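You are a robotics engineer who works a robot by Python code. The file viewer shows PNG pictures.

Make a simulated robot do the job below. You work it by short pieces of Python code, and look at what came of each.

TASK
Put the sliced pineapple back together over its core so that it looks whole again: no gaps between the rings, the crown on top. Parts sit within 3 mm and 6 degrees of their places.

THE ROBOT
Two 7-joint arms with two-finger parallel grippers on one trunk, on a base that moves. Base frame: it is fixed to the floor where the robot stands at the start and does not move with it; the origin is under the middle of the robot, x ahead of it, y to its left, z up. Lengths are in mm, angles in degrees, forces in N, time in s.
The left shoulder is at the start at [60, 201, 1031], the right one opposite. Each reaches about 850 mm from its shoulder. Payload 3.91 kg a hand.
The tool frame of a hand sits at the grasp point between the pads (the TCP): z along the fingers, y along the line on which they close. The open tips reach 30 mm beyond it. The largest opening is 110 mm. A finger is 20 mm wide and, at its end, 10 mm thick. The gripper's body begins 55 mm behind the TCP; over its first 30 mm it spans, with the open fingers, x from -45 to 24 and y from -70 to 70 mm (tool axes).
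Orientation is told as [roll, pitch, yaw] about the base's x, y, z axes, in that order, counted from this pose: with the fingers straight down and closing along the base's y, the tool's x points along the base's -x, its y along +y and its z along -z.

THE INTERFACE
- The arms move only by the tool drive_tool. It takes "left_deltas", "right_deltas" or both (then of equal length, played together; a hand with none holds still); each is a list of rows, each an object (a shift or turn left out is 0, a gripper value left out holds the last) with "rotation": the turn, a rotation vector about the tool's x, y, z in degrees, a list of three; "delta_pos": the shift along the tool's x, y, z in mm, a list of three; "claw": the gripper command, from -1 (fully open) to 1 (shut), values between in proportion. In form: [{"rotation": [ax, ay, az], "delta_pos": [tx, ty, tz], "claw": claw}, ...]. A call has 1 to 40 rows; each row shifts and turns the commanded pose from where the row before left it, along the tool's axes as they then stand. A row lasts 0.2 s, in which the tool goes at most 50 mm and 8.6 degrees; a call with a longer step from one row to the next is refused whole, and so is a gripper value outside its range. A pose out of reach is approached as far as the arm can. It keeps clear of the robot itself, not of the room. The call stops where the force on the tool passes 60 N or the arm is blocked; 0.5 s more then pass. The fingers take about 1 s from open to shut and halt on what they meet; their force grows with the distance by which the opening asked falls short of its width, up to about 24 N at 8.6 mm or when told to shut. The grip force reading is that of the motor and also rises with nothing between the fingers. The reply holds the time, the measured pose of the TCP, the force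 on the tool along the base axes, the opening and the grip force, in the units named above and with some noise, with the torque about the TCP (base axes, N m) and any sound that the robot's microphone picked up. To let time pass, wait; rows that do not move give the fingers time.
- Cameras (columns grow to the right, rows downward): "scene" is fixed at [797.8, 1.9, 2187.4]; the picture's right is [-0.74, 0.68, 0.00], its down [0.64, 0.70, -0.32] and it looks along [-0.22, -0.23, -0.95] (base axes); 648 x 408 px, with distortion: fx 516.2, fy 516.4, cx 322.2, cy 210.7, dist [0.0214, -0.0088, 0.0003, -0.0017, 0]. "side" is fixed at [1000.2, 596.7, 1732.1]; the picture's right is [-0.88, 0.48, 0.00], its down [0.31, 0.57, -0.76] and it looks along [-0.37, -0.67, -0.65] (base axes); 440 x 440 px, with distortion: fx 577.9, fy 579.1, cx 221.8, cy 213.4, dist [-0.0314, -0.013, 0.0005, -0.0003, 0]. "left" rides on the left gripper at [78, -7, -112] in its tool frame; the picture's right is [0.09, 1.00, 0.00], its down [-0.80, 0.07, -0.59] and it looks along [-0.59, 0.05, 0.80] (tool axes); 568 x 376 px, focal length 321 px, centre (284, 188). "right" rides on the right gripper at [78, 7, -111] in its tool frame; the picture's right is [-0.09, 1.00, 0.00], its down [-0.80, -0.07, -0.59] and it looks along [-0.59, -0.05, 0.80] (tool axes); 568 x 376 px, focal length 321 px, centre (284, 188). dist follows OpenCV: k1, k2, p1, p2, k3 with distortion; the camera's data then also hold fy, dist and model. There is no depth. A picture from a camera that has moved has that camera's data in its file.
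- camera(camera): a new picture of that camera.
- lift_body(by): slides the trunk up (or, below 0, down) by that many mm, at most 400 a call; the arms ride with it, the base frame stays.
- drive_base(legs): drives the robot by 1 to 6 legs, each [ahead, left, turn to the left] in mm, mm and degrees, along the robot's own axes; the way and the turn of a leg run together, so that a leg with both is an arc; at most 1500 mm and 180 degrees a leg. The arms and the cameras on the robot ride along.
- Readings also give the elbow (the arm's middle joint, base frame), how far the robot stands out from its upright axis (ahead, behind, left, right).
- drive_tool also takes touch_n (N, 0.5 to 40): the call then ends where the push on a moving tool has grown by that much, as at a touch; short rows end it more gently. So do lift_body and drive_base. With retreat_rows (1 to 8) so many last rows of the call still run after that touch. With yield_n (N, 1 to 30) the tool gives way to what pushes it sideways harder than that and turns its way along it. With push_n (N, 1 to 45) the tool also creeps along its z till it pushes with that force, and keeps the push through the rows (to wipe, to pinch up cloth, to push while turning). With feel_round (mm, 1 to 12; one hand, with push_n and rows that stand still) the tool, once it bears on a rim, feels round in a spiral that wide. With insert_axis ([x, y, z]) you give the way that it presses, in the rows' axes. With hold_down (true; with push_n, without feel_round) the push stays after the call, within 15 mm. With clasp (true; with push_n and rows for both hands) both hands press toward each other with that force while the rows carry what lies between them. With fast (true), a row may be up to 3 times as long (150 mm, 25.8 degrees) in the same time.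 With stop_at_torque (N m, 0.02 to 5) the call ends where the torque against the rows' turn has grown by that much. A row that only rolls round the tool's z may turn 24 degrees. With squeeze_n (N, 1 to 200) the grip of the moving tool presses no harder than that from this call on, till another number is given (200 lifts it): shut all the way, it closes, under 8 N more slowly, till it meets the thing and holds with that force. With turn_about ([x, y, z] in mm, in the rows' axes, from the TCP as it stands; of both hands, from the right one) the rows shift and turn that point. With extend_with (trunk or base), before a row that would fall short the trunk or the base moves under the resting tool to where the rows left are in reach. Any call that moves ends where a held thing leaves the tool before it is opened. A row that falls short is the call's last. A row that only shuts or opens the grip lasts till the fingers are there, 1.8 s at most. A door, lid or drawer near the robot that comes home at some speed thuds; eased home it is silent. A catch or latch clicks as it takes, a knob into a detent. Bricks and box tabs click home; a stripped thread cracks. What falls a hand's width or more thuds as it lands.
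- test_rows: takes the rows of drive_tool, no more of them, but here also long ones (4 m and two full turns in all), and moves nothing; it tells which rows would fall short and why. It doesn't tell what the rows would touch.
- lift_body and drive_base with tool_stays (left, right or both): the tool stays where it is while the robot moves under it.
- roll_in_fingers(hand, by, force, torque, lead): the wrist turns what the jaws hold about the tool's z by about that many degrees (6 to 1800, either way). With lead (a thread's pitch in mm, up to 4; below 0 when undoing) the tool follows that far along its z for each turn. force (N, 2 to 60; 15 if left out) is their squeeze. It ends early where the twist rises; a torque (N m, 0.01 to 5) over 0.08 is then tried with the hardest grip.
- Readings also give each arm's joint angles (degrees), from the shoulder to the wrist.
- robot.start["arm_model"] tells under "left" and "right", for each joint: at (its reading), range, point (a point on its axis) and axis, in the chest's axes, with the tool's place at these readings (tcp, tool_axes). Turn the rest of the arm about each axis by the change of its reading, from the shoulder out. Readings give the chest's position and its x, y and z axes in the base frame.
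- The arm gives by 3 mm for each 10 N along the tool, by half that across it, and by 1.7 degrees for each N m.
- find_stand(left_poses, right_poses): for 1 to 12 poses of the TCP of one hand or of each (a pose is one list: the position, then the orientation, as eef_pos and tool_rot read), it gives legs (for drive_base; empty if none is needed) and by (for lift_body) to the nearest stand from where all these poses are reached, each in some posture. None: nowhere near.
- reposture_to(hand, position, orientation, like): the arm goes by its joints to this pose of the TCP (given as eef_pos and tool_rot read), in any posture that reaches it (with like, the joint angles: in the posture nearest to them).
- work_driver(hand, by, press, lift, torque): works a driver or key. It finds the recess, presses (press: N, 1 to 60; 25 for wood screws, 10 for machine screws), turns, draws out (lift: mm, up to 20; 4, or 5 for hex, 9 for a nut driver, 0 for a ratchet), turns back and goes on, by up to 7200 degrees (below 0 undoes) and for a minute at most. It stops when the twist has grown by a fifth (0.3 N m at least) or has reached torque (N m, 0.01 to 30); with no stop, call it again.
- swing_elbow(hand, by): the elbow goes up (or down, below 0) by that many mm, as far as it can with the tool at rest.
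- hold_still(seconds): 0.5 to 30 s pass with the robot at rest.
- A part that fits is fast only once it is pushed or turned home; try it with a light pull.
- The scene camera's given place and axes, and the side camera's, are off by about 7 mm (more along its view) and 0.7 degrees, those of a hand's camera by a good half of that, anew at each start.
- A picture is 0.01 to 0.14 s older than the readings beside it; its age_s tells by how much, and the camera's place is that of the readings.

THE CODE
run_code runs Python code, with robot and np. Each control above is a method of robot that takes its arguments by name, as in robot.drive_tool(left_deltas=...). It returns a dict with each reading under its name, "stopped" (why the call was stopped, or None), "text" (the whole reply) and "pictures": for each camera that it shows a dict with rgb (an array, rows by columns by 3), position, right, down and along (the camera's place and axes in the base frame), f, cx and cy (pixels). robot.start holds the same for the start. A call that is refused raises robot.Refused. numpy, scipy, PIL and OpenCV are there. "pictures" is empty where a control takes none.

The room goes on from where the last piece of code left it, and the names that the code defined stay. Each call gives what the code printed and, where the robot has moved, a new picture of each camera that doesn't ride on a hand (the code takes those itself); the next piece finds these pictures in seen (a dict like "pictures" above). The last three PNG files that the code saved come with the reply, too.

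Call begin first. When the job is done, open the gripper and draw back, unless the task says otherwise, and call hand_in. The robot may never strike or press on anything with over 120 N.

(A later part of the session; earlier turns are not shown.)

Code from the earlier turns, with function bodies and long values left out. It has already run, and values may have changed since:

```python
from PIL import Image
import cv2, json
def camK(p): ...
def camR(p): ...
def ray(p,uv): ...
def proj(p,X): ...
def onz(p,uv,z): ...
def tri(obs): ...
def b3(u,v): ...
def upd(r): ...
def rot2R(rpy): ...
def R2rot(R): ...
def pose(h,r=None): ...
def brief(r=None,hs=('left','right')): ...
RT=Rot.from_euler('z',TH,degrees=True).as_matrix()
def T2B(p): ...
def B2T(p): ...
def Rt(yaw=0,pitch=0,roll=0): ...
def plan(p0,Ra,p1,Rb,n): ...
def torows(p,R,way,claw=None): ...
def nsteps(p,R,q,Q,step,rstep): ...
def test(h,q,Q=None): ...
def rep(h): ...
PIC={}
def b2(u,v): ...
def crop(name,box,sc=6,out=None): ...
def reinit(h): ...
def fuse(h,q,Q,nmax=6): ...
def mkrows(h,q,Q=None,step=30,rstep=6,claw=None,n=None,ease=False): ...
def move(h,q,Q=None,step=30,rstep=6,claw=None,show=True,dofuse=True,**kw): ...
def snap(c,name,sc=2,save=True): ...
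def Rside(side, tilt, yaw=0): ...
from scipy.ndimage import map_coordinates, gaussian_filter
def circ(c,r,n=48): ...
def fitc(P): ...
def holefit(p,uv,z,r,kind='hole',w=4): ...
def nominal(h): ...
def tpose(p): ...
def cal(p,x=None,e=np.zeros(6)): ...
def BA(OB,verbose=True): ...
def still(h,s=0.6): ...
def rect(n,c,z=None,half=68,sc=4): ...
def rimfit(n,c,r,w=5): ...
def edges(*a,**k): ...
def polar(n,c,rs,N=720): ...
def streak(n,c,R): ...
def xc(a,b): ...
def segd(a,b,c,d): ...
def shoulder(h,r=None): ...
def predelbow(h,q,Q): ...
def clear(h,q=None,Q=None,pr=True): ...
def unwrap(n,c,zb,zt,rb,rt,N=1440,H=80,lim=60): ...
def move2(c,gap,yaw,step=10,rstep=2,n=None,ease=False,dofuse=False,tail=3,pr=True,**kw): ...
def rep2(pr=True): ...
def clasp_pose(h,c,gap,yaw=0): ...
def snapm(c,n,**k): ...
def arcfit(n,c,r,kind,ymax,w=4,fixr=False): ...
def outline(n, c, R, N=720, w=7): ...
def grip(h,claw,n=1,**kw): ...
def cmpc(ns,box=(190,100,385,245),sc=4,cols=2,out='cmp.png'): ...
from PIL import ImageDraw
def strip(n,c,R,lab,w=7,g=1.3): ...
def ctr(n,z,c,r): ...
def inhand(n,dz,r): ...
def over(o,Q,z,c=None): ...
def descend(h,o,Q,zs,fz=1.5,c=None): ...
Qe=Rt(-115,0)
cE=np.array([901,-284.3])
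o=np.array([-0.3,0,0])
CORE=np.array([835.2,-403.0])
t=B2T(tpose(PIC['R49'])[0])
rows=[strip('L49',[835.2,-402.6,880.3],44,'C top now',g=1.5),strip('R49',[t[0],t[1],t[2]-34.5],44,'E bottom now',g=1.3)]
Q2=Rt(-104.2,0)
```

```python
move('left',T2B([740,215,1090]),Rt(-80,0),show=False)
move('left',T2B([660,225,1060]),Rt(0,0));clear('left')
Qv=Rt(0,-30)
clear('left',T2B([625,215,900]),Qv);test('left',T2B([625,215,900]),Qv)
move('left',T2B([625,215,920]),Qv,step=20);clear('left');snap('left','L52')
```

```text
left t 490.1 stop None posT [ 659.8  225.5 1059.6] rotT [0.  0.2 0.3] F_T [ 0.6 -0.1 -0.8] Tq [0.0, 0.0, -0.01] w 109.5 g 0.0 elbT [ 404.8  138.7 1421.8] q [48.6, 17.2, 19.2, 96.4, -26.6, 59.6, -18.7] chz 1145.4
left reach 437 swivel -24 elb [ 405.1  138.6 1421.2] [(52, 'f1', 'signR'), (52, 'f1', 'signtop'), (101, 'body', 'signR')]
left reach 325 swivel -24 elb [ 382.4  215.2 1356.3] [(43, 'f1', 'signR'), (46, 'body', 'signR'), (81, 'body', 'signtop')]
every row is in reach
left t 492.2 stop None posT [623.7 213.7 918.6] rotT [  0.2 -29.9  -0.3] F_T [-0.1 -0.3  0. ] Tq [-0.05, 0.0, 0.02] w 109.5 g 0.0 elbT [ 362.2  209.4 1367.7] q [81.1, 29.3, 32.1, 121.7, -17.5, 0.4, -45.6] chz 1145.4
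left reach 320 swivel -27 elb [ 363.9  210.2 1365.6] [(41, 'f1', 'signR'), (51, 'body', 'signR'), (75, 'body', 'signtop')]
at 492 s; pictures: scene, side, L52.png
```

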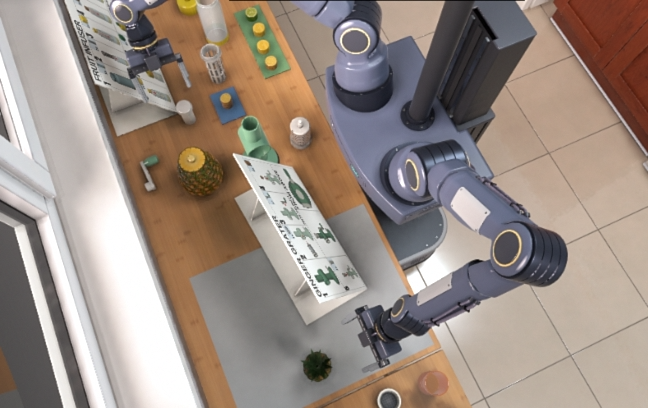

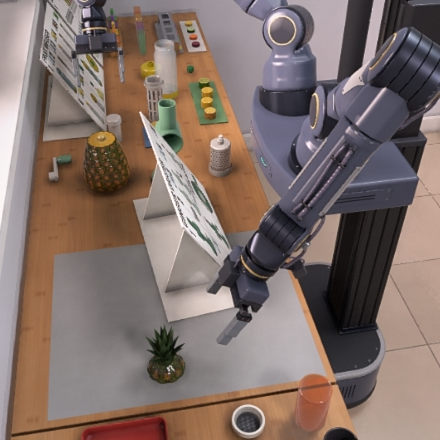

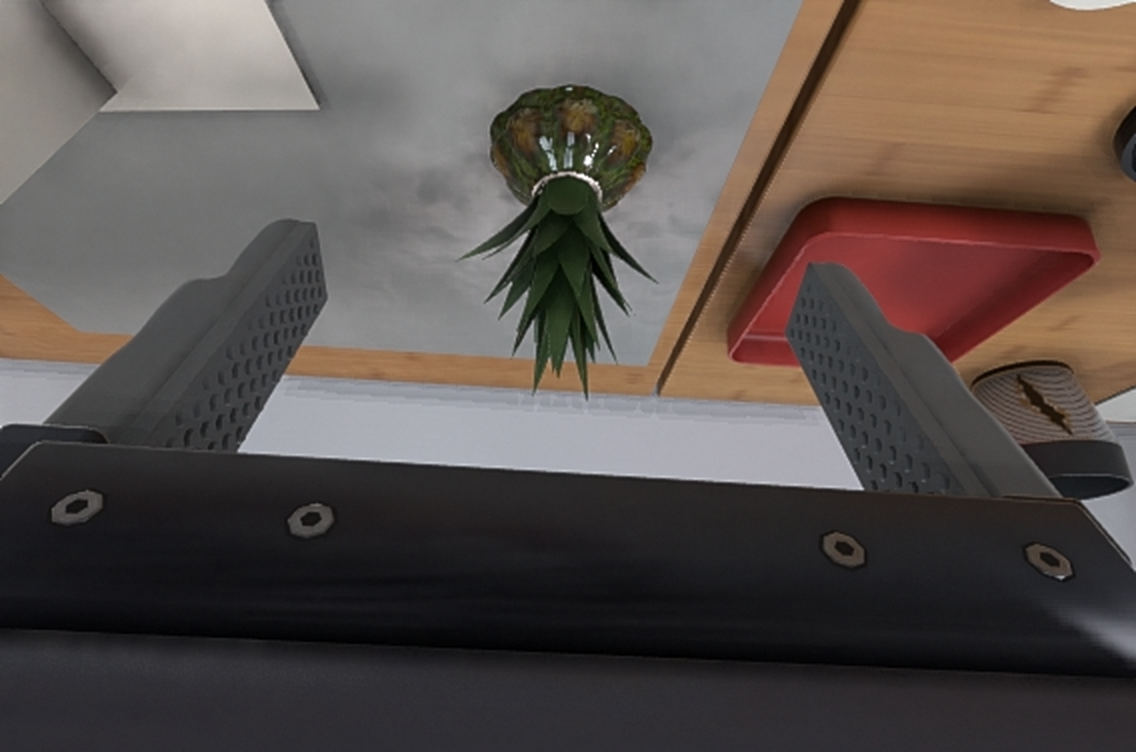

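```python
def silh(n,c,r,z,azc,span=85,w=6):
    p=cal(PIC[n]);g=gaussian_filter(p['rgb'].astype(float)[...,2],0.6);out=[]
    ts=np.linspace(-w,w,49)
    for a in np.radians(azc+np.arange(-span,span+1,3)):
        X=T2B([*c,z])+(r+ts)[:,None]*T2B([np.cos(a),np.sin(a),0]);uv=proj(p,X)
        v=map_coordinates(g,[uv[:,1],uv[:,0]],order=1);k=gaussian_filter(np.gradient(v),1.5).argmax();out.append(B2T(X[k]))
    return np.array(out)
allp=[]
for n in('L36','L50','L51','L52','L4'):
    d=B2T(cal(PIC[n])['position'])[:2]-[734,212];az=np.degrees(np.arctan2(d[1],d[0]))
    c=np.array([734.,212])
    for _ in range(3):
        P=silh(n,c,35.5,761,az);cc_,r,s=fitc(P);c=cc_[:2]
    print(n,round(az),c,r,s);allp.append(P)
cK,rK,s=fitc(np.vstack(allp));print(cK,rK,s)
p=cal(PIC['L52']);sc=6
vs=cK[1]-np.arange(-70*sc,70*sc)/sc;zs=900-np.arange(160*sc)/sc
V,Z=np.meshgrid(vs,zs);X=np.c_[np.full(V.size,cK[0]),V.ravel(),Z.ravel()]@RT.T
uv=proj(p,X).astype(np.float32).reshape(*V.shape,2);im=Image.fromarray(np.clip(cv2.remap(p['rgb'],uv[...,0],uv[...,1],cv2.INTER_CUBIC)*1.6,0,255).astype(np.uint8))
d=ImageDraw.Draw(im)
for z in range(760,900,10): d.line([(0,(900-z)*sc),(60,(900-z)*sc)],fill=(255,0,0));d.text((62,(900-z)*sc-5),str(z),fill=(255,0,0))
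for v in range(-60,61,10): d.line([((70+v)*sc,0),((70+v)*sc,20)],fill=(255,0,0))
d.line([(70*sc,0),(70*sc,160*sc)],fill=(0,0,255))
im.save('prof.png')
```

```text
L36 -179 [738.7 217.9] 37.182769670313704 0.5589028363044147
L50 92 [739.  217.7] 37.2173158440856 0.554848640269933
L51 9 [739.3 217.6] 37.13343491636079 0.6084204516781921
L52 -179 [740.3 219. ] 37.41526190061577 0.5567612601749683
L4 -78 [738.6 218.2] 36.99362209872048 0.6584856924320275
[739.  218.1 761. ] 37.06726189375529 0.7146014651640189
at 492 s; pictures: prof.png
```

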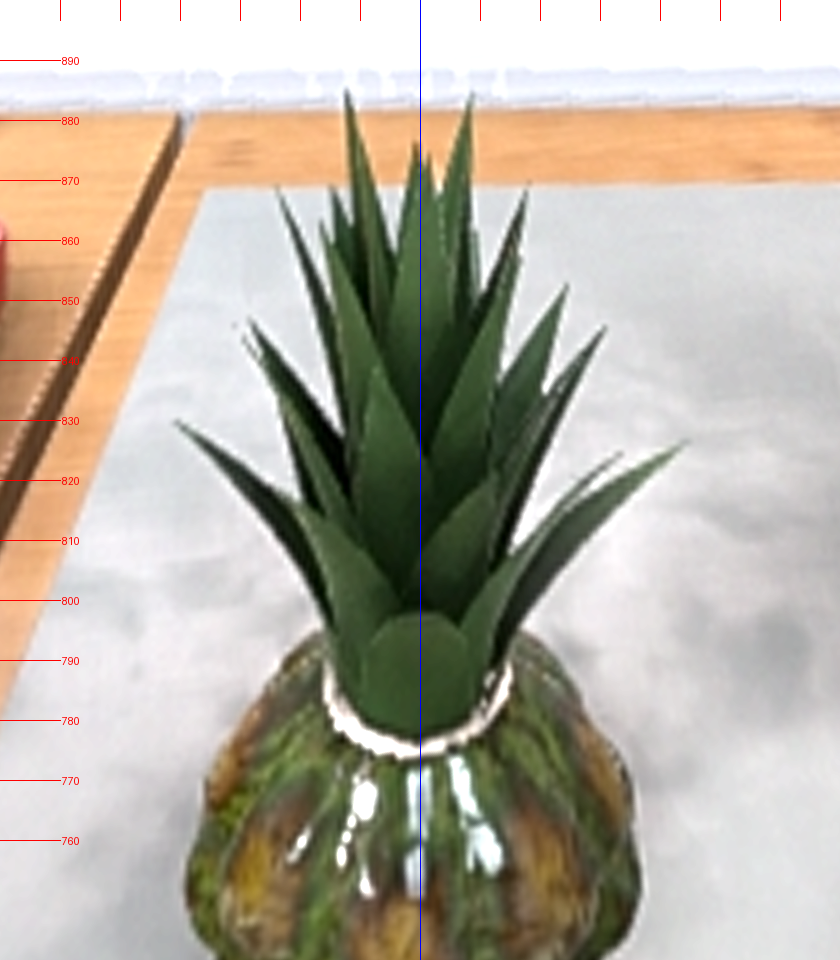

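```python
def harm(P,c):
    d=P[:,:2]-c;a=np.arctan2(d[:,1],d[:,0]);r=np.linalg.norm(d,axis=1);r=r-np.median(r);m=np.abs(r)<2.5;a,r=a[m],r[m]
    for k in range(8,14):
        A=np.c_[np.cos(k*a),np.sin(k*a),np.ones(len(a)),np.cos(a),np.sin(a),np.cos(2*a),np.sin(2*a)];s=np.linalg.lstsq(A,r,rcond=None)[0]
        print('  k',k,'amp %.2f'%np.hypot(*s[:2]),'peak at %.1f'%(np.degrees(np.arctan2(s[1],s[0]))/k))
print('crown');harm(np.vstack(allp),cK[:2])
p=cal(PIC['R51']);c,r,s=rimfit('R51',T2B([835.5,-403,901]),35.5);P=B2T(onz(p,edges(p,c,r,'rim',3,180),901));print('E');harm(P,B2T(c)[:2])
Qk=Rt(-90,0);cK2=cK[:2]
move('left',T2B([660,225,1040]),Rt(0,0),step=20,rstep=4,show=False)
move('left',T2B([745,225,1060]),Rt(-45,0),show=False)
move('left',T2B([*cK2,1000]),Qk,claw=-1);clear('left')
move('left',T2B([*cK2,925]),Qk,step=15);clear('left');snap('left','L53')
move('left',T2B([*cK2,836]),Qk,step=5,touch_n=2.5);clear('left');snap('left','L54')
```

```text
crown
  k 8 amp 0.25 peak at 21.5
  k 9 amp 0.07 peak at 10.3
  k 10 amp 0.72 peak at -2.2
  k 11 amp 0.10 peak at 12.4
  k 12 amp 0.11 peak at -1.7
  k 13 amp 0.08 peak at -6.1
E
  k 8 amp 0.05 peak at -3.7
  k 9 amp 0.05 peak at -17.8
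  k 10 amp 0.33 peak at -11.8
  k 11 amp 0.15 peak at -5.2
  k 12 amp 0.17 peak at 3.1
  k 13 amp 0.02 peak at 1.2
left t 498.4 stop None posT [ 738.1  216.1 1000. ] rotT [  0.    0.1 -89.9] F_T [-0.2 -0.3  0.6] Tq [0.03, 0.01, -0.01] w 109.5 g 0.0 elbT [ 465.3  191.9 1357.3] q [49.1, 34.8, 30.1, 85.2, -40.6, 61.0, -95.8] chz 1145.0
left reach 480 swivel -36 elb [ 465.2  189.1 1353.8] [(86, 'body', 'signtop'), (86, 'body', 'signR'), (90, 'bump', 'signR')]
left t 500.0 stop None posT [739.  218.3 923.4] rotT [ -0.1   0.  -89.9] F_T [ 0.6  0.7 -0.6] Tq [0.0, -0.01, -0.01] w 109.5 g 0.1 elbT [ 489.   203.9 1318.9] q [48.6, 42.8, 25.8, 85.8, -45.2, 52.6, -93.1] chz 1145.0
left reach 479 swivel -34 elb [ 491.1  203.6 1316.8] [(71, 'wrist', 'signR'), (71, 'wrist', 'signtop'), (74, 'body', 'signR')]
left t 504.0 stop None posT [739.  217.9 835.4] rotT [ -0.1   0.  -89.9] F_T [ 0.4 -0.5 -0.5] Tq [-0.01, -0.02, -0.02] w 109.5 g 0.1 elbT [ 513.4  219.  1264.3] q [48.8, 53.7, 22.2, 83.1, -51.8, 44.7, -89.6] chz 1145.4
left reach 490 swivel -35 elb [ 517.6  218.7 1259.8] [(70, 'wrist', 'signR'), (70, 'wrist', 'signtop'), (73, 'fore', 'signtop')]
at 504 s; pictures: scene, side, L53.png, L54.png
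```

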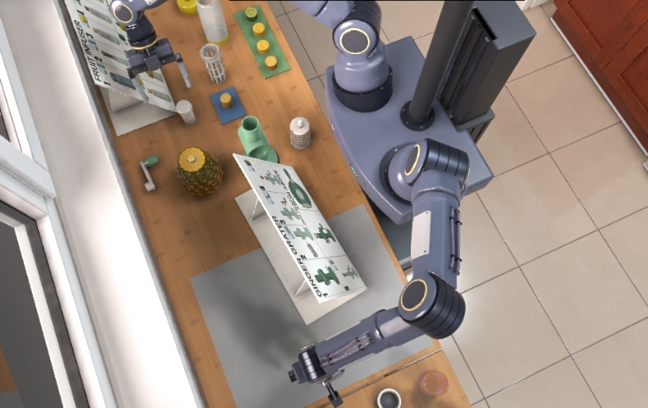

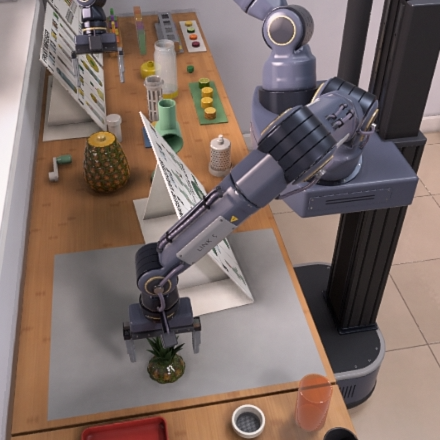

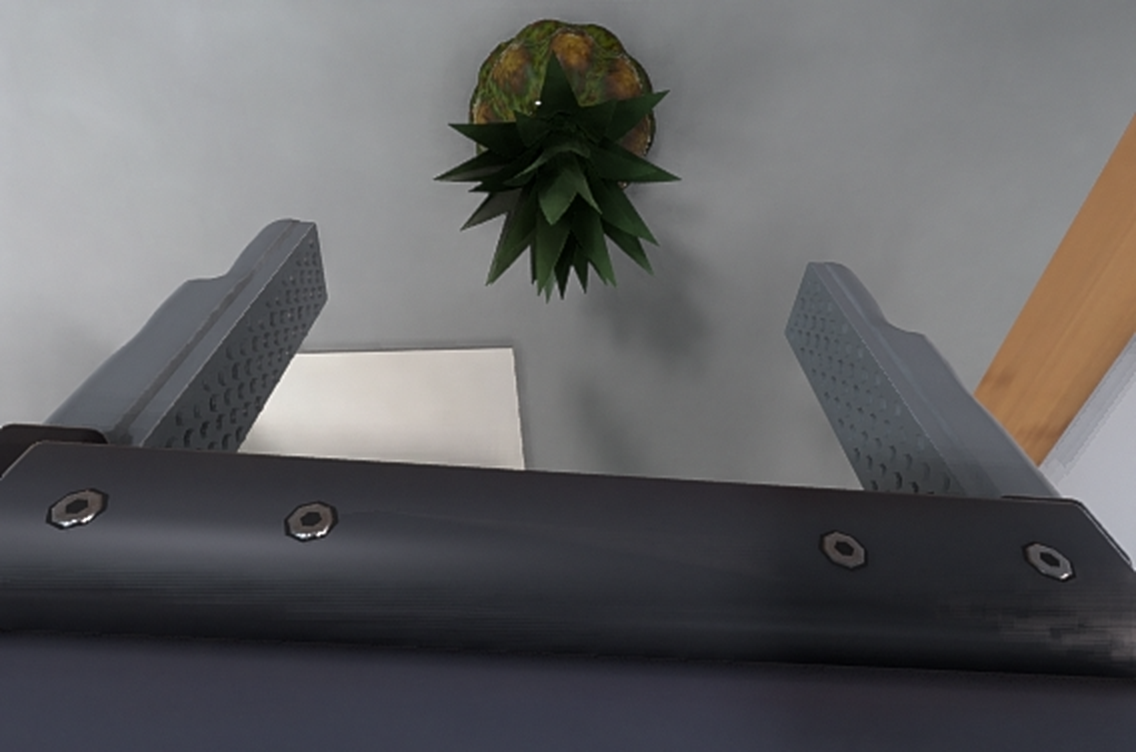

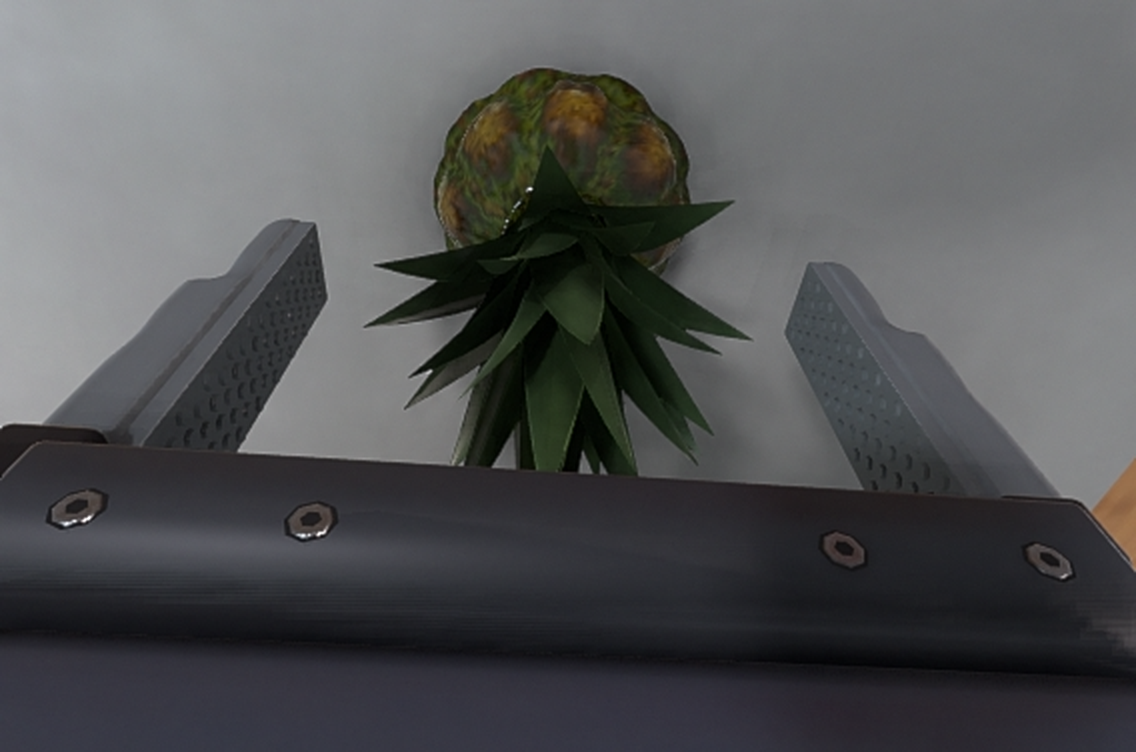

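```python
grip('left',1,3,squeeze_n=7);still('left',1);snap('left','L55')
```

```text
left t 507.8 stop None posT [738.1 216.2 836.8] rotT [ -0.3  -0.2 -89.9] F_T [-0.5 -2.   2.6] Tq [-0.02, -0.04, -0.05] w 72.9 g 5.4 elbT [ 519.1  218.5 1262.9] q [48.9, 53.8, 22.4, 82.6, -51.4, 45.2, -90.2] chz 1145.4
left t 508.8 stop None posT [738.1 216.3 836.8] rotT [ -0.3  -0.2 -89.9] F_T [-0.  -1.2  2. ] Tq [-0.01, -0.06, 0.02] w 72.8 g 5.3 elbT [ 519.1  218.5 1262.9] q [48.9, 53.8, 22.4, 82.6, -51.4, 45.2, -90.2] chz 1145.4
at 509 s; pictures: scene, side, L55.png
```

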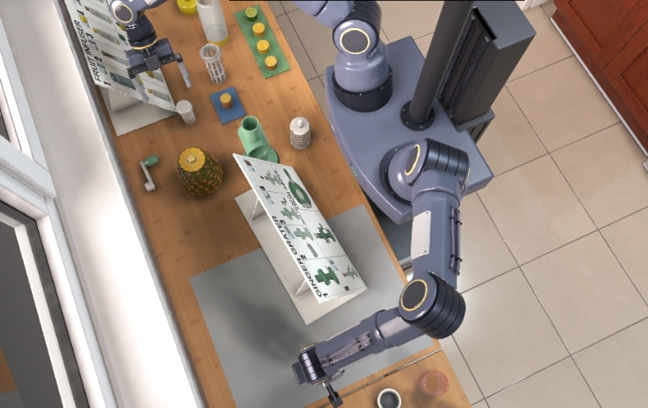

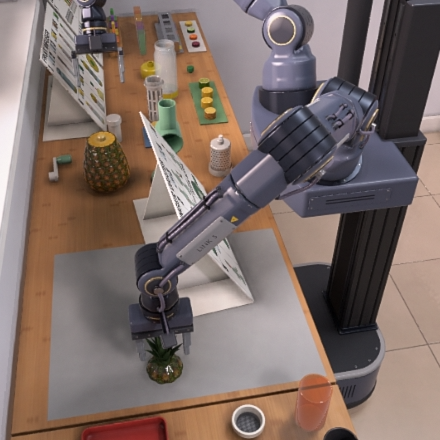

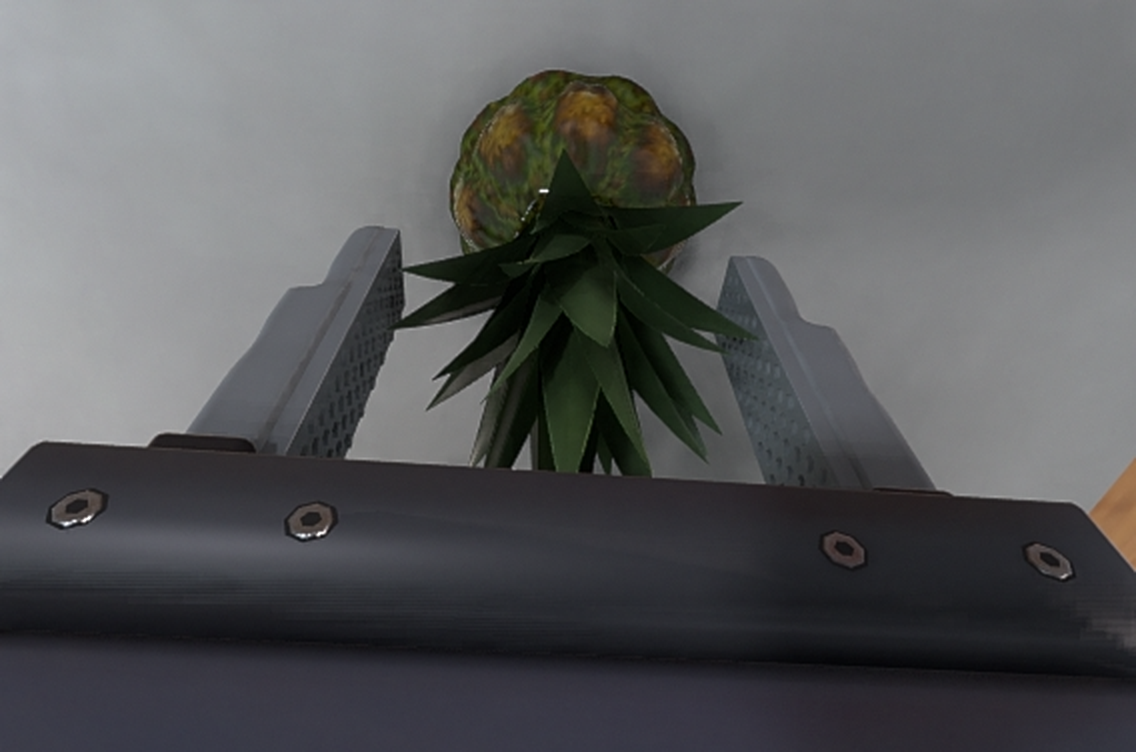

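```python
grip('left',1,3,squeeze_n=11);snap('left','L56',save=False)
move('left',T2B([*cK2,852]),Qk,step=2.5);still('left',1);snap('left','L57',save=False)
still('left',3);snap('left','L58',save=False);snap('side','S1',save=False)
cmpc(['L55','L56','L57','L58'],box=(170,20,400,245),sc=3)
crop('S1',(120,300,220,400),8)
```

```text
left t 509.5 stop None posT [737.8 216.1 836.8] rotT [ -0.3  -0.1 -89.9] F_T [-0.6  0.3  3.7] Tq [0.02, -0.04, -0.01] w 72.0 g 10.3 elbT [ 519.1  218.5 1262.9] q [48.9, 53.8, 22.3, 82.8, -51.4, 45.2, -90.0] chz 1145.4
left t 511.3 stop None posT [738.6 218.5 851.8] rotT [ -0.4  -0.2 -89.9] F_T [-0.   0.4 -0.3] Tq [-0.02, 0.0, 0.0] w 71.8 g 9.9 elbT [ 510.5  217.2 1275.2] q [48.9, 51.6, 23.0, 83.7, -50.4, 46.4, -90.4] chz 1145.5
left t 512.3 stop None posT [738.5 218.5 851.6] rotT [ -0.4  -0.2 -89.9] F_T [-0.1  0.8 -1.1] Tq [-0.01, 0.03, 0.0] w 71.8 g 9.9 elbT [ 510.5  217.2 1275.2] q [48.9, 51.7, 23.0, 83.7, -50.4, 46.4, -90.4] chz 1145.5
left t 515.3 stop None posT [738.5 218.5 851.6] rotT [ -0.4  -0.2 -89.9] F_T [ 0.1 -0.4 -1.6] Tq [0.0, -0.03, 0.02] w 71.8 g 9.6 elbT [ 510.5  217.2 1275.2] q [48.9, 51.7, 23.0, 83.7, -50.4, 46.4, -90.4] chz 1145.5
at 515 s; pictures: scene, side, cmp.png, S1_c.png
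```

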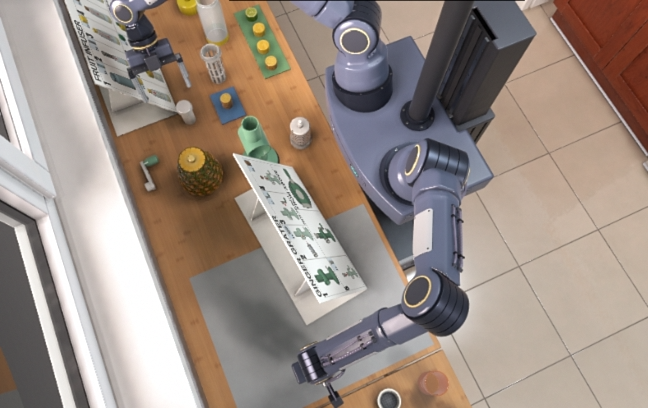

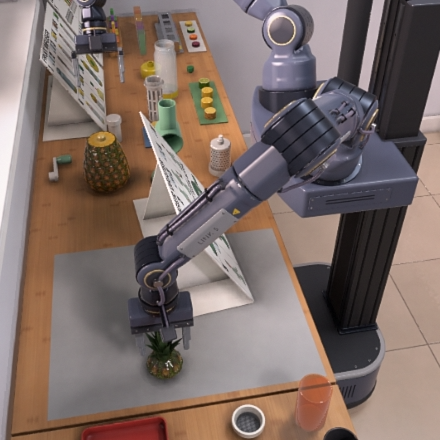

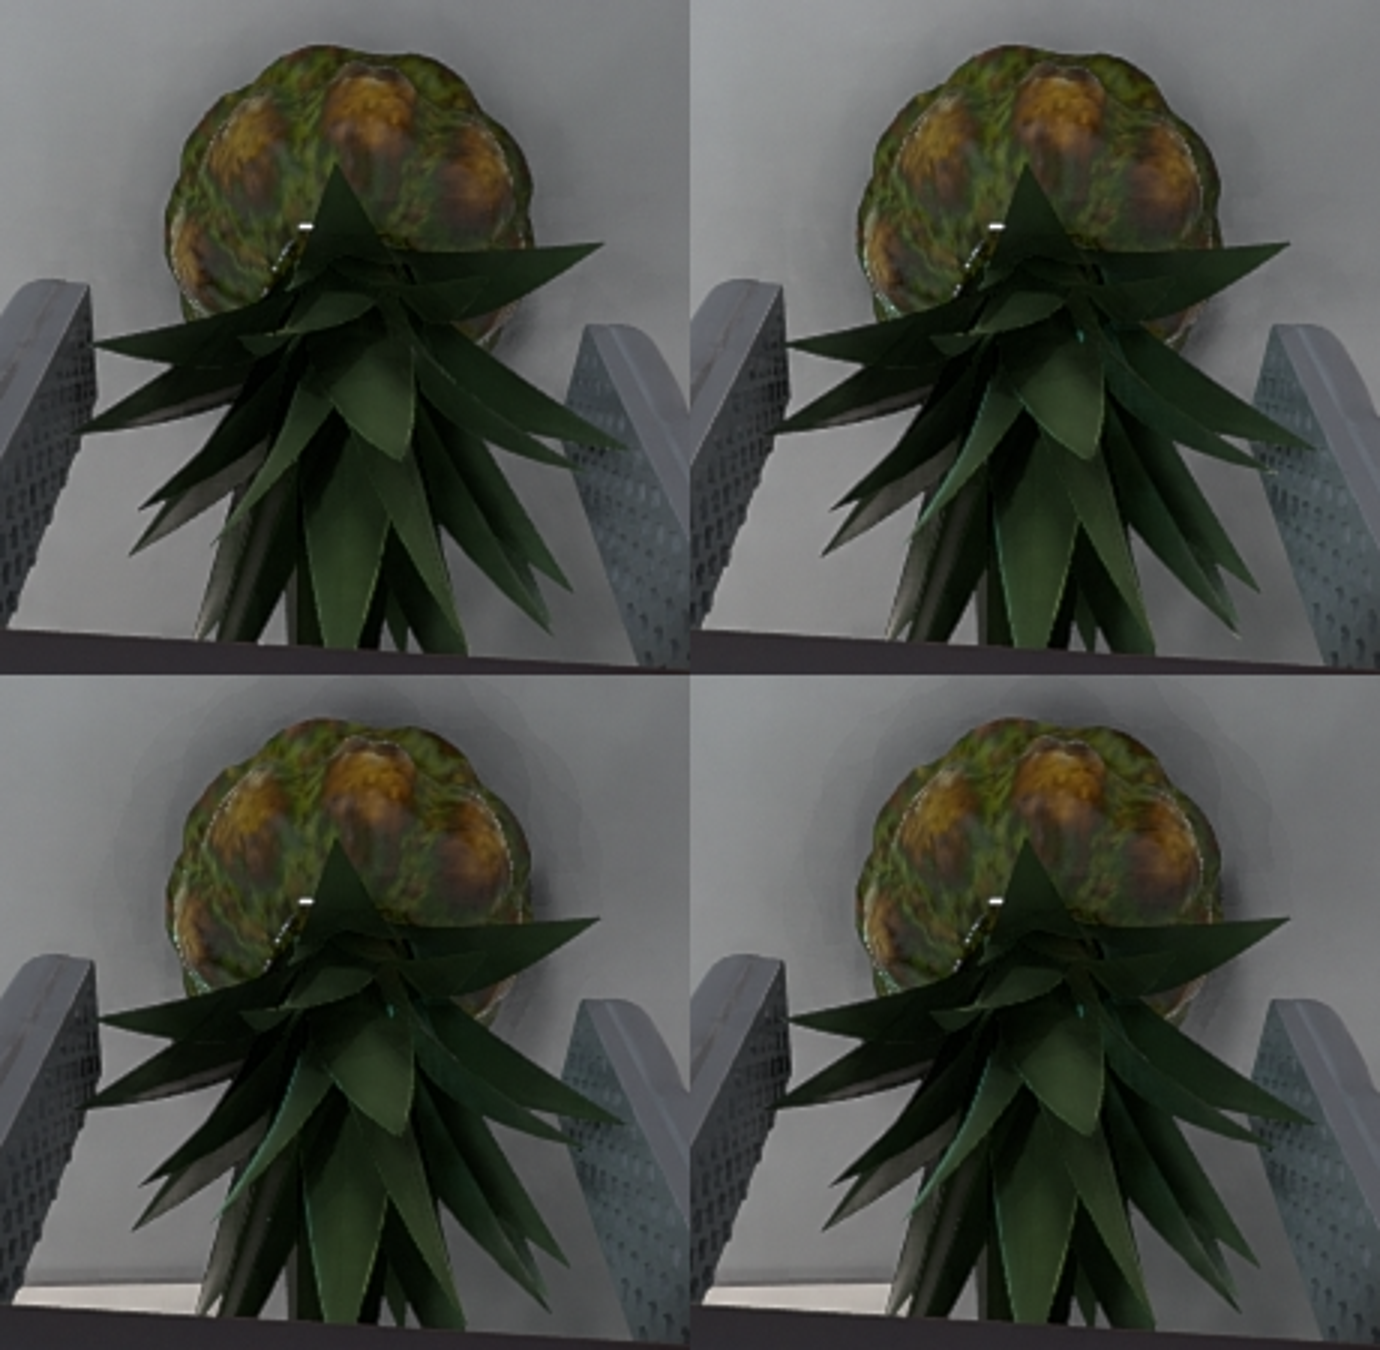

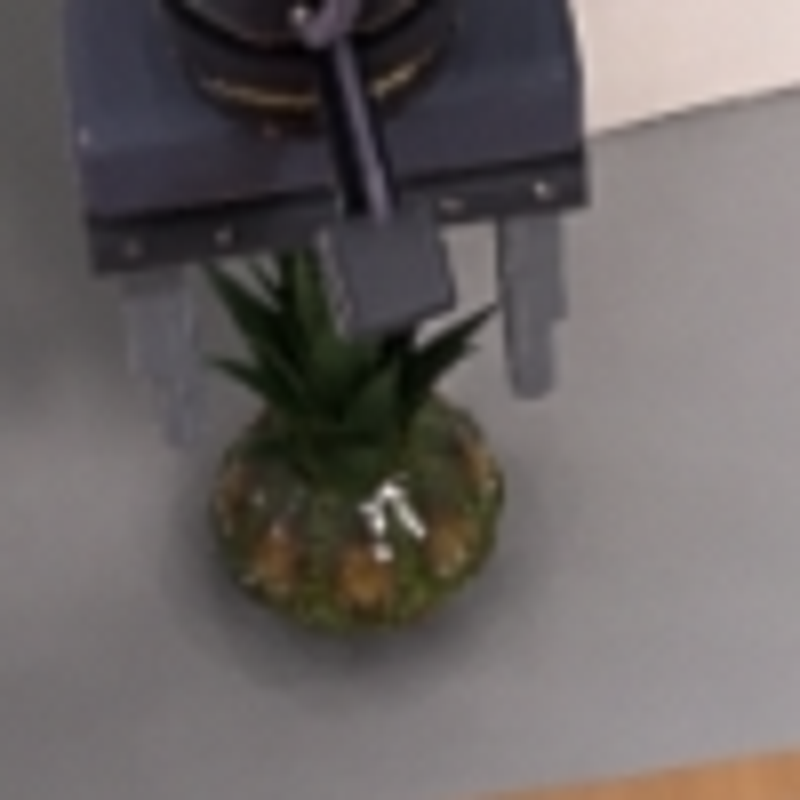

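```python
def domein(n,dz=76):
    t,R=tpose(PIC[n]);tt=B2T(t);d=B2T(cal(PIC[n])['position'])[:2]-tt[:2];az=np.degrees(np.arctan2(d[1],d[0]));c=tt[:2].copy()
    for _ in range(4):
        P=silh(n,c,36.5,tt[2]-dz,az,span=100,w=5);cc_,r,s=fitc(P);c=cc_[:2]
    o=R.T@(T2B(cc_)-t);print(n,'dome in tool',o,round(r,1),round(s,2));return o
domein('L54',75);o=domein('L58')
move('left',T2B([760,225,1000]),Qk,step=12)
r=upd(robot.swing_elbow(hand='left',by=20));rep('left')
move('left',T2B([860,170,1030]),Qk,step=12);clear('left')
Q3=Rt(-99.6,0)
move('left',T2B([870,-270,1030]),Q3,step=15);clear('left')
CORE=np.array([835.4,-403.0])
move('left',over(o,Q3,1015),Q3,step=10);clear('left')
descend('left',o,Q3,[(1005,3),(997,2)])
snap('left','L59');snap('right','R53')
```

```text
L54 dome in tool [-1.5  0.4 75. ] 37.6 0.61
L58 dome in tool [ 0.2  3.5 76. ] 35.7 0.6
left t 518.8 stop None posT [ 760.8  223.9 1000.1] rotT [  0.1   0.  -89.9] F_T [ 0.4 -0.3 -1.3] Tq [0.01, -0.03, 0.01] w 71.8 g 9.8 elbT [ 478.9  192.3 1341.6] q [46.7, 37.9, 29.1, 79.4, -40.5, 63.4, -96.8] chz 1145.5
left t 519.7 stop None posT [760.6 223.7 999.9] rotT [  0.    0.  -89.9] F_T [ 0.2  1.  -1.7] Tq [0.0, 0.01, -0.03] w 71.8 g 10.0 elbT [ 494.1  167.6 1356.6] q [39.0, 35.8, 16.6, 79.4, -32.0, 60.4, -101.8] chz 1143.8
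left t 522.0 stop None posT [ 858.4  169.8 1030.1] rotT [  0.    0.  -89.9] F_T [-0.  -0.2 -1.6] Tq [0.0, 0.0, -0.01] w 71.8 g 9.8 elbT [ 560.2  138.4 1327.9] q [25.7, 46.5, 16.6, 58.6, -32.8, 73.4, -96.2] chz 1143.8
left reach 567 swivel -32 elb [ 561.5  137.3 1325.5] [(100, 'f2', 'sill'), (119, 'f1', 'signR'), (119, 'f1', 'signtop')]
left t 529.0 stop None posT [ 869.4 -270.3 1031.5] rotT [  0.1   0.2 -99.5] F_T [-0.4  1.  -0.9] Tq [0.0, 0.0, 0.01] w 71.8 g 10.2 elbT [ 629.   -81.8 1313.9] q [-17.9, 64.6, 17.2, 53.1, -34.6, 76.1, -60.9] chz 1143.7
left reach 580 swivel -33 elb [ 631.8  -83.5 1313.7] [(67, 'f1', 'signtop'), (77, 'f1', 'signL'), (85, 'body', 'signtop')]
left t 532.2 stop None posT [ 833.2 -401.9 1014.8] rotT [  0.    0.2 -99.5] F_T [-0.2 -0.1 -1.5] Tq [-0.01, 0.03, 0.02] w 71.8 g 9.9 elbT [ 621.4 -177.  1278.2] q [-31.4, 76.6, 17.1, 39.5, -33.2, 80.0, -52.3] chz 1143.7
left reach 611 swivel -32 elb [ 623.  -179.2 1277.2] [(73, 'f1', 'green'), (74, 'f1', 'signL'), (74, 'f1', 'signtop')]
1005 None [ 832.7 -401.6 1005.4] F [-0.6  0.3 -2.1] Tq [0.05, -0.03, -0.02] w 71.8
997 None [ 832.5 -404.   997.6] F [ 0.1  0.6 -2.1] Tq [-0.01, 0.02, 0.02] w 71.8
at 535 s; pictures: scene, side, L59.png, R53.png
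```

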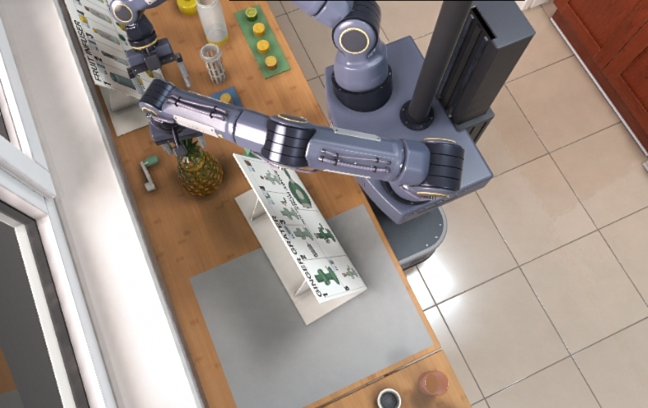

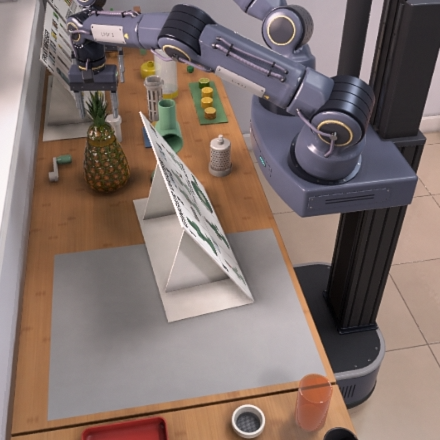

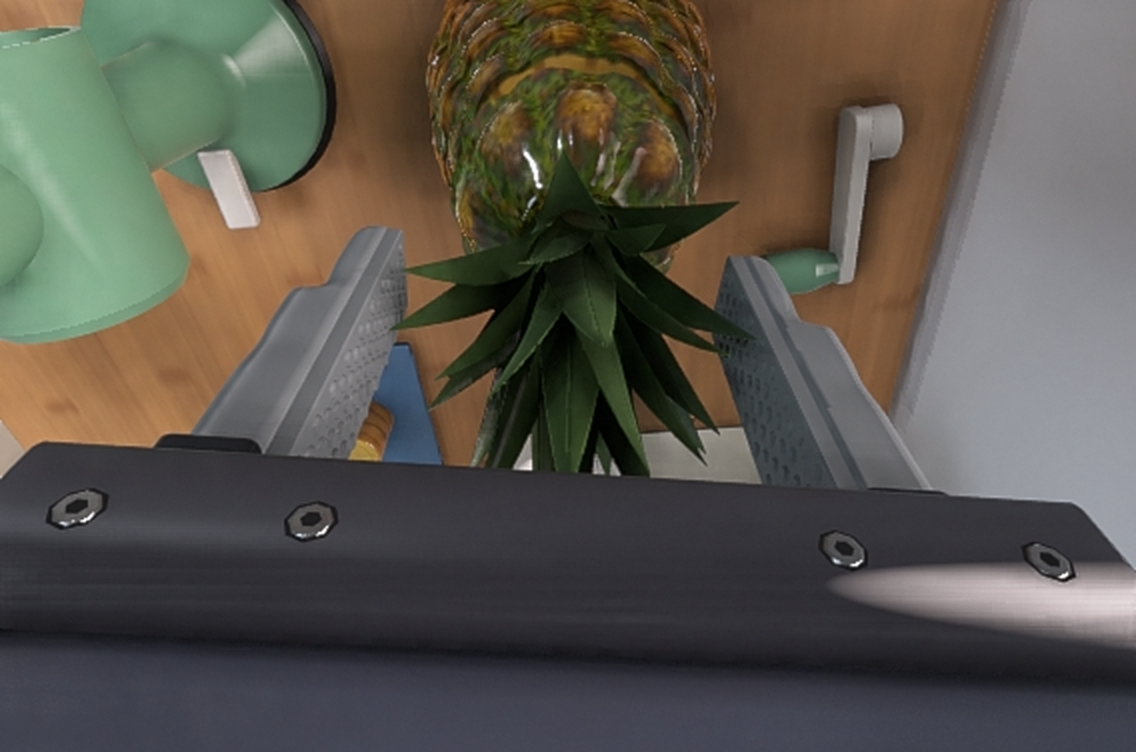

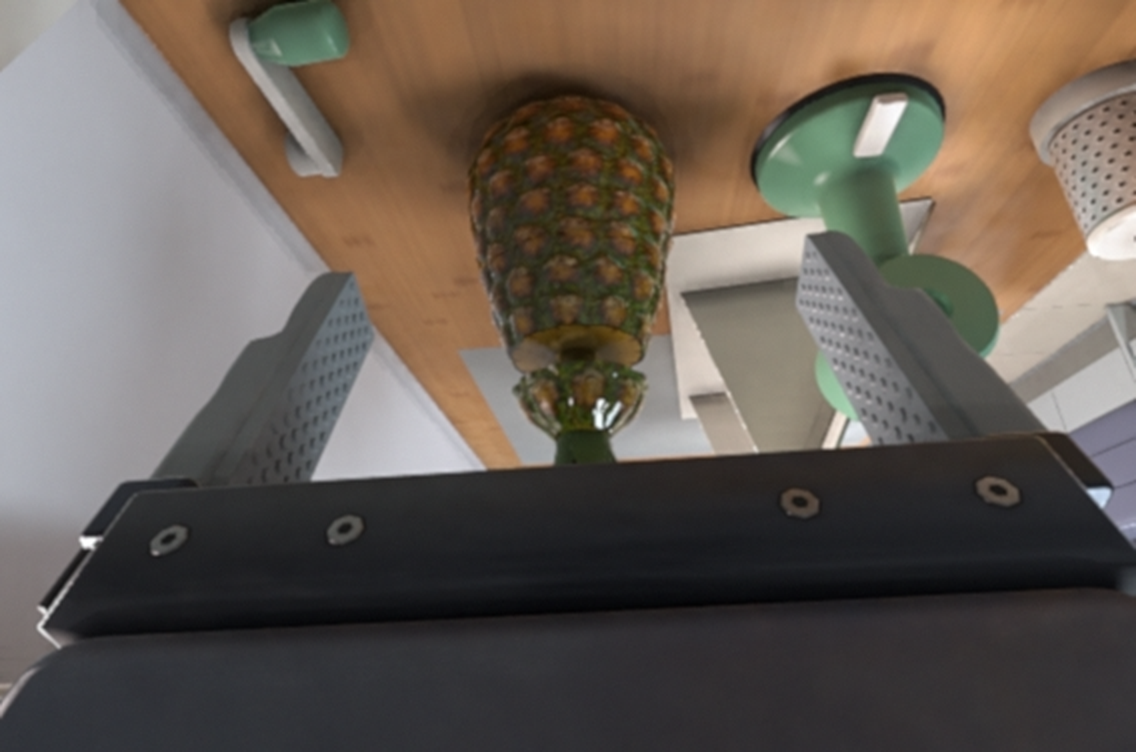

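```python
o=np.array([-1.1,3.5,0])
z=descend('left',o,Q3,[(992,2),(988,1.5),(985,1.5),(982,1.5),(979.5,1),(978,1),(976.5,1),(975,1),(973.5,1),(972,1)],fz=1.0)
snap('left','L60',save=False);snap('right','R54',save=False)
cmpc(['L60','R54'],box=(200,10,370,240),sc=4)
```

```text
992 None [ 830.9 -401.2  992.9] F [-0.9 -0.3 -1.2] Tq [-0.03, 0.0, -0.01] w 71.8
988 None [ 833.3 -401.1  989.5] F [ 0.7  0.1 -1.2] Tq [0.01, 0.02, 0.0] w 71.8
985 None [ 834.1 -400.8  984.3] F [-0.2 -0.3 -1.4] Tq [0.02, 0.01, -0.01] w 71.8
982 None [ 832.9 -400.5  983. ] F [ 0.6  0.3 -0.9] Tq [-0.04, -0.06, -0.02] w 71.7
979.5 None [ 832.5 -400.7  979.7] F [ 1.6 -0.1 -1.3] Tq [-0.04, -0.05, -0.01] w 71.7
978 None [ 831.9 -401.4  978.6] F [ 0.8 -0.5 -1.4] Tq [0.0, -0.02, -0.03] w 71.5
976.5 None [ 831.5 -401.7  977.5] F [ 1.3 -0.3 -1.9] Tq [-0.05, -0.03, 0.01] w 71.6
975 None [ 833.1 -400.3  974. ] F [ 0.9 -0.8  1. ] Tq [-0.01, -0.02, 0.01] w 71.6
973.5 None [ 833.1 -400.3  973.8] F [ 2.3 -0.2  2.9] Tq [0.03, 0.0, 0.02] w 71.6
contact
at 546 s; pictures: scene, side, cmp.png
```

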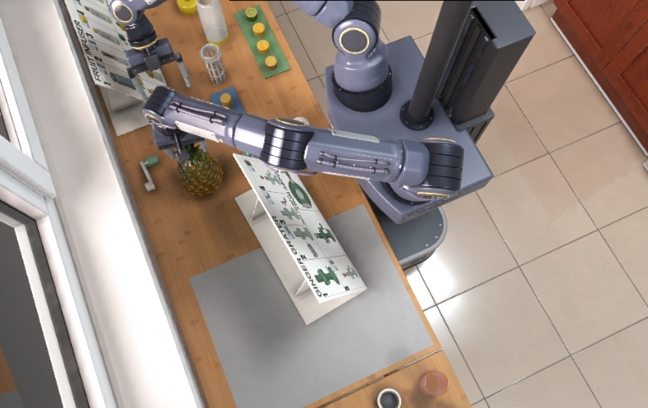

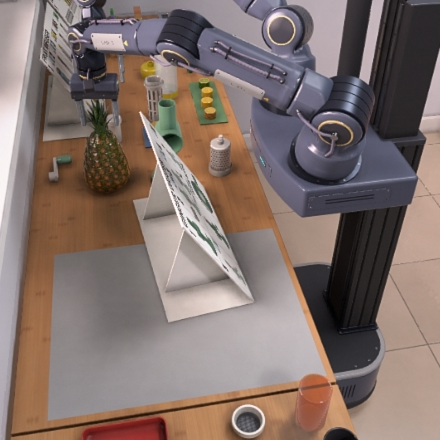

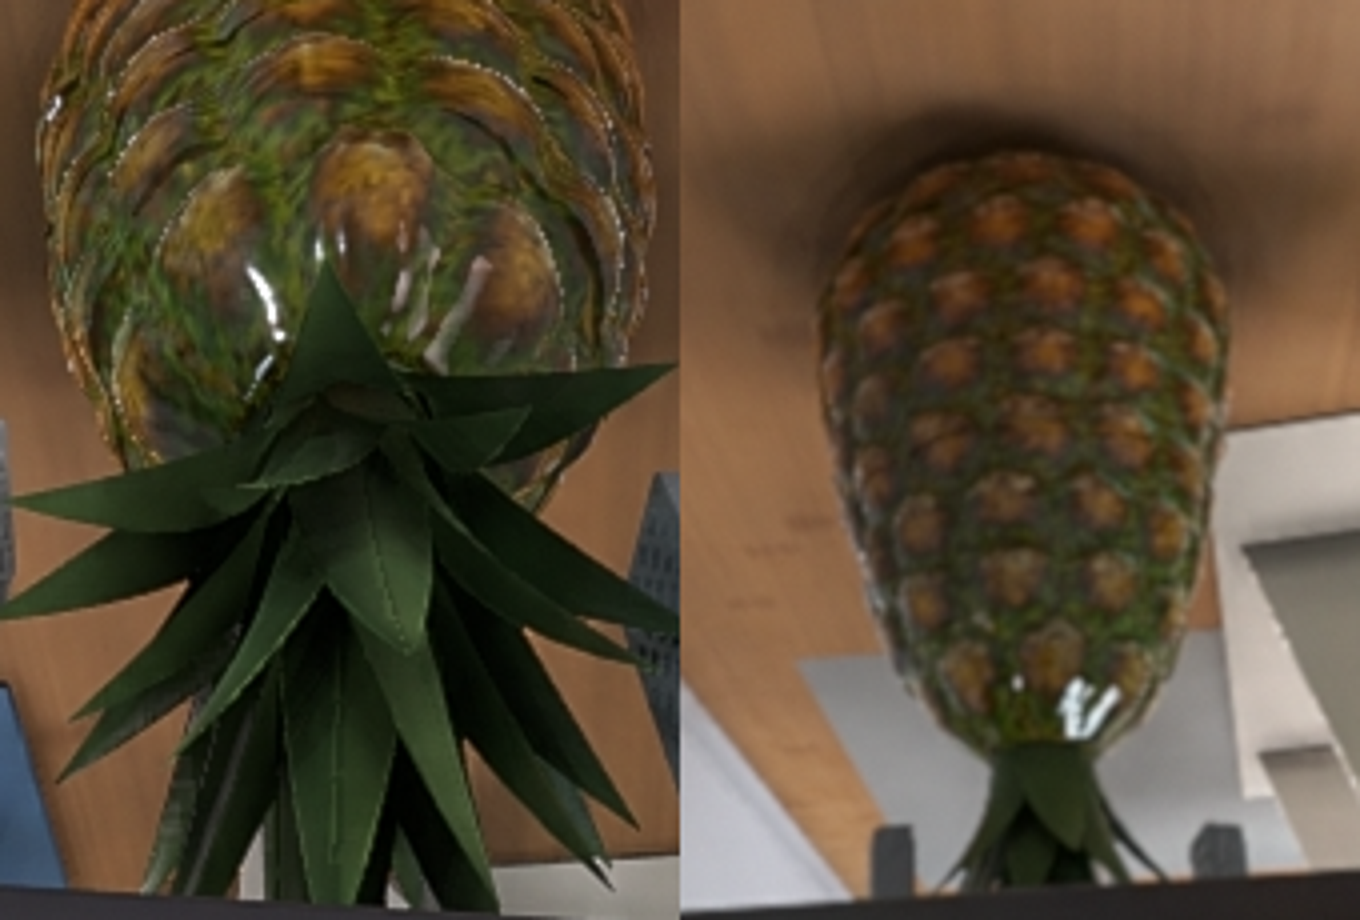

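```python
move('left',over(o,Q3,975),Q3,step=1,dofuse=False,show=False)
grip('left',-1,4)
move('left',over(o,Q3,1080),Q3,step=7)
move('left',T2B([870,-200,1090]),Q3,step=20)
Ql=Rside(1,45,-8)
clear('left',T2B([885,-130,900]),Ql);test('left',T2B([885,-130,900]),Ql)
move('left',T2B([885,-130,1000]),Rside(1,35,-8),step=20);clear('left');snap('left','L61',save=False)
move('left',T2B([885,-130,910]),Ql,step=15);clear('left');snap('left','L62')
snap('right','R55')
```

```text
left t 548.2 stop None posT [ 831.9 -400.9  974.5] rotT [ -0.1  -0.2 -99.6] F_T [ 0.3  0.2 -0.2] Tq [0.02, 0.0, 0.0] w 109.7 g 0.1 elbT [ 628.9 -173.4 1261.4] q [-29.2, 79.3, 18.8, 42.2, -36.0, 75.3, -50.9] chz 1145.7
left t 551.7 stop None posT [ 831.8 -401.3 1079.8] rotT [ -0.1  -0.2 -99.6] F_T [-0.2  0.   0.6] Tq [0.01, -0.02, 0.0] w 109.7 g 0.0 elbT [ 611.  -173.2 1297.9] q [-32.9, 73.5, 19.7, 34.3, -33.7, 88.3, -53.5] chz 1145.7
left t 554.3 stop None posT [ 870.8 -199.4 1086.9] rotT [ -0.2  -0.2 -99.6] F_T [-0.8  0.2 -1.1] Tq [-0.01, 0.0, 0.0] w 109.7 g 0.0 elbT [ 610.7  -32.1 1350.6] q [-12.4, 55.1, 18.2, 57.2, -33.4, 80.1, -66.8] chz 1144.8
left reach 576 swivel -33 elb [ 650.4   70.1 1215.9] [(53, 'body', 'sill'), (75, 'wrist', 'sill'), (82, 'f2', 'sill')]
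every row is in reach
left t 555.9 stop None posT [ 886.4 -127.8 1000.2] rotT [  0.2 -35.1 -98.2] F_T [-0.5  0.2  0.6] Tq [-0.01, -0.03, 0.0] w 109.7 g 0.1 elbT [ 620.7  102.6 1260.9] q [17.7, 61.8, 34.2, 60.8, -16.2, 67.8, -89.5] chz 1144.2
left reach 562 swivel -51 elb [ 624.9   99.3 1258.2] [(71, 'f2', 'sill'), (78, 'body', 'sill'), (103, 'body', 'signtop')]
left t 558.3 stop None posT [ 882.2 -130.7  911. ] rotT [  0.2 -44.8 -98.4] F_T [-0.2 -0.5  0.7] Tq [0.02, 0.04, 0.0] w 109.7 g 0.1 elbT [ 636.9  113.2 1186.3] q [23.9, 74.1, 36.6, 56.9, -13.3, 64.4, -99.7] chz 1144.2
left reach 571 swivel -55 elb [ 637.3  113.1 1186.1] [(53, 'body', 'sill'), (74, 'fore', 'signtop'), (79, 'fore', 'signR')]
at 558 s; pictures: scene, side, L62.png, R55.png
```

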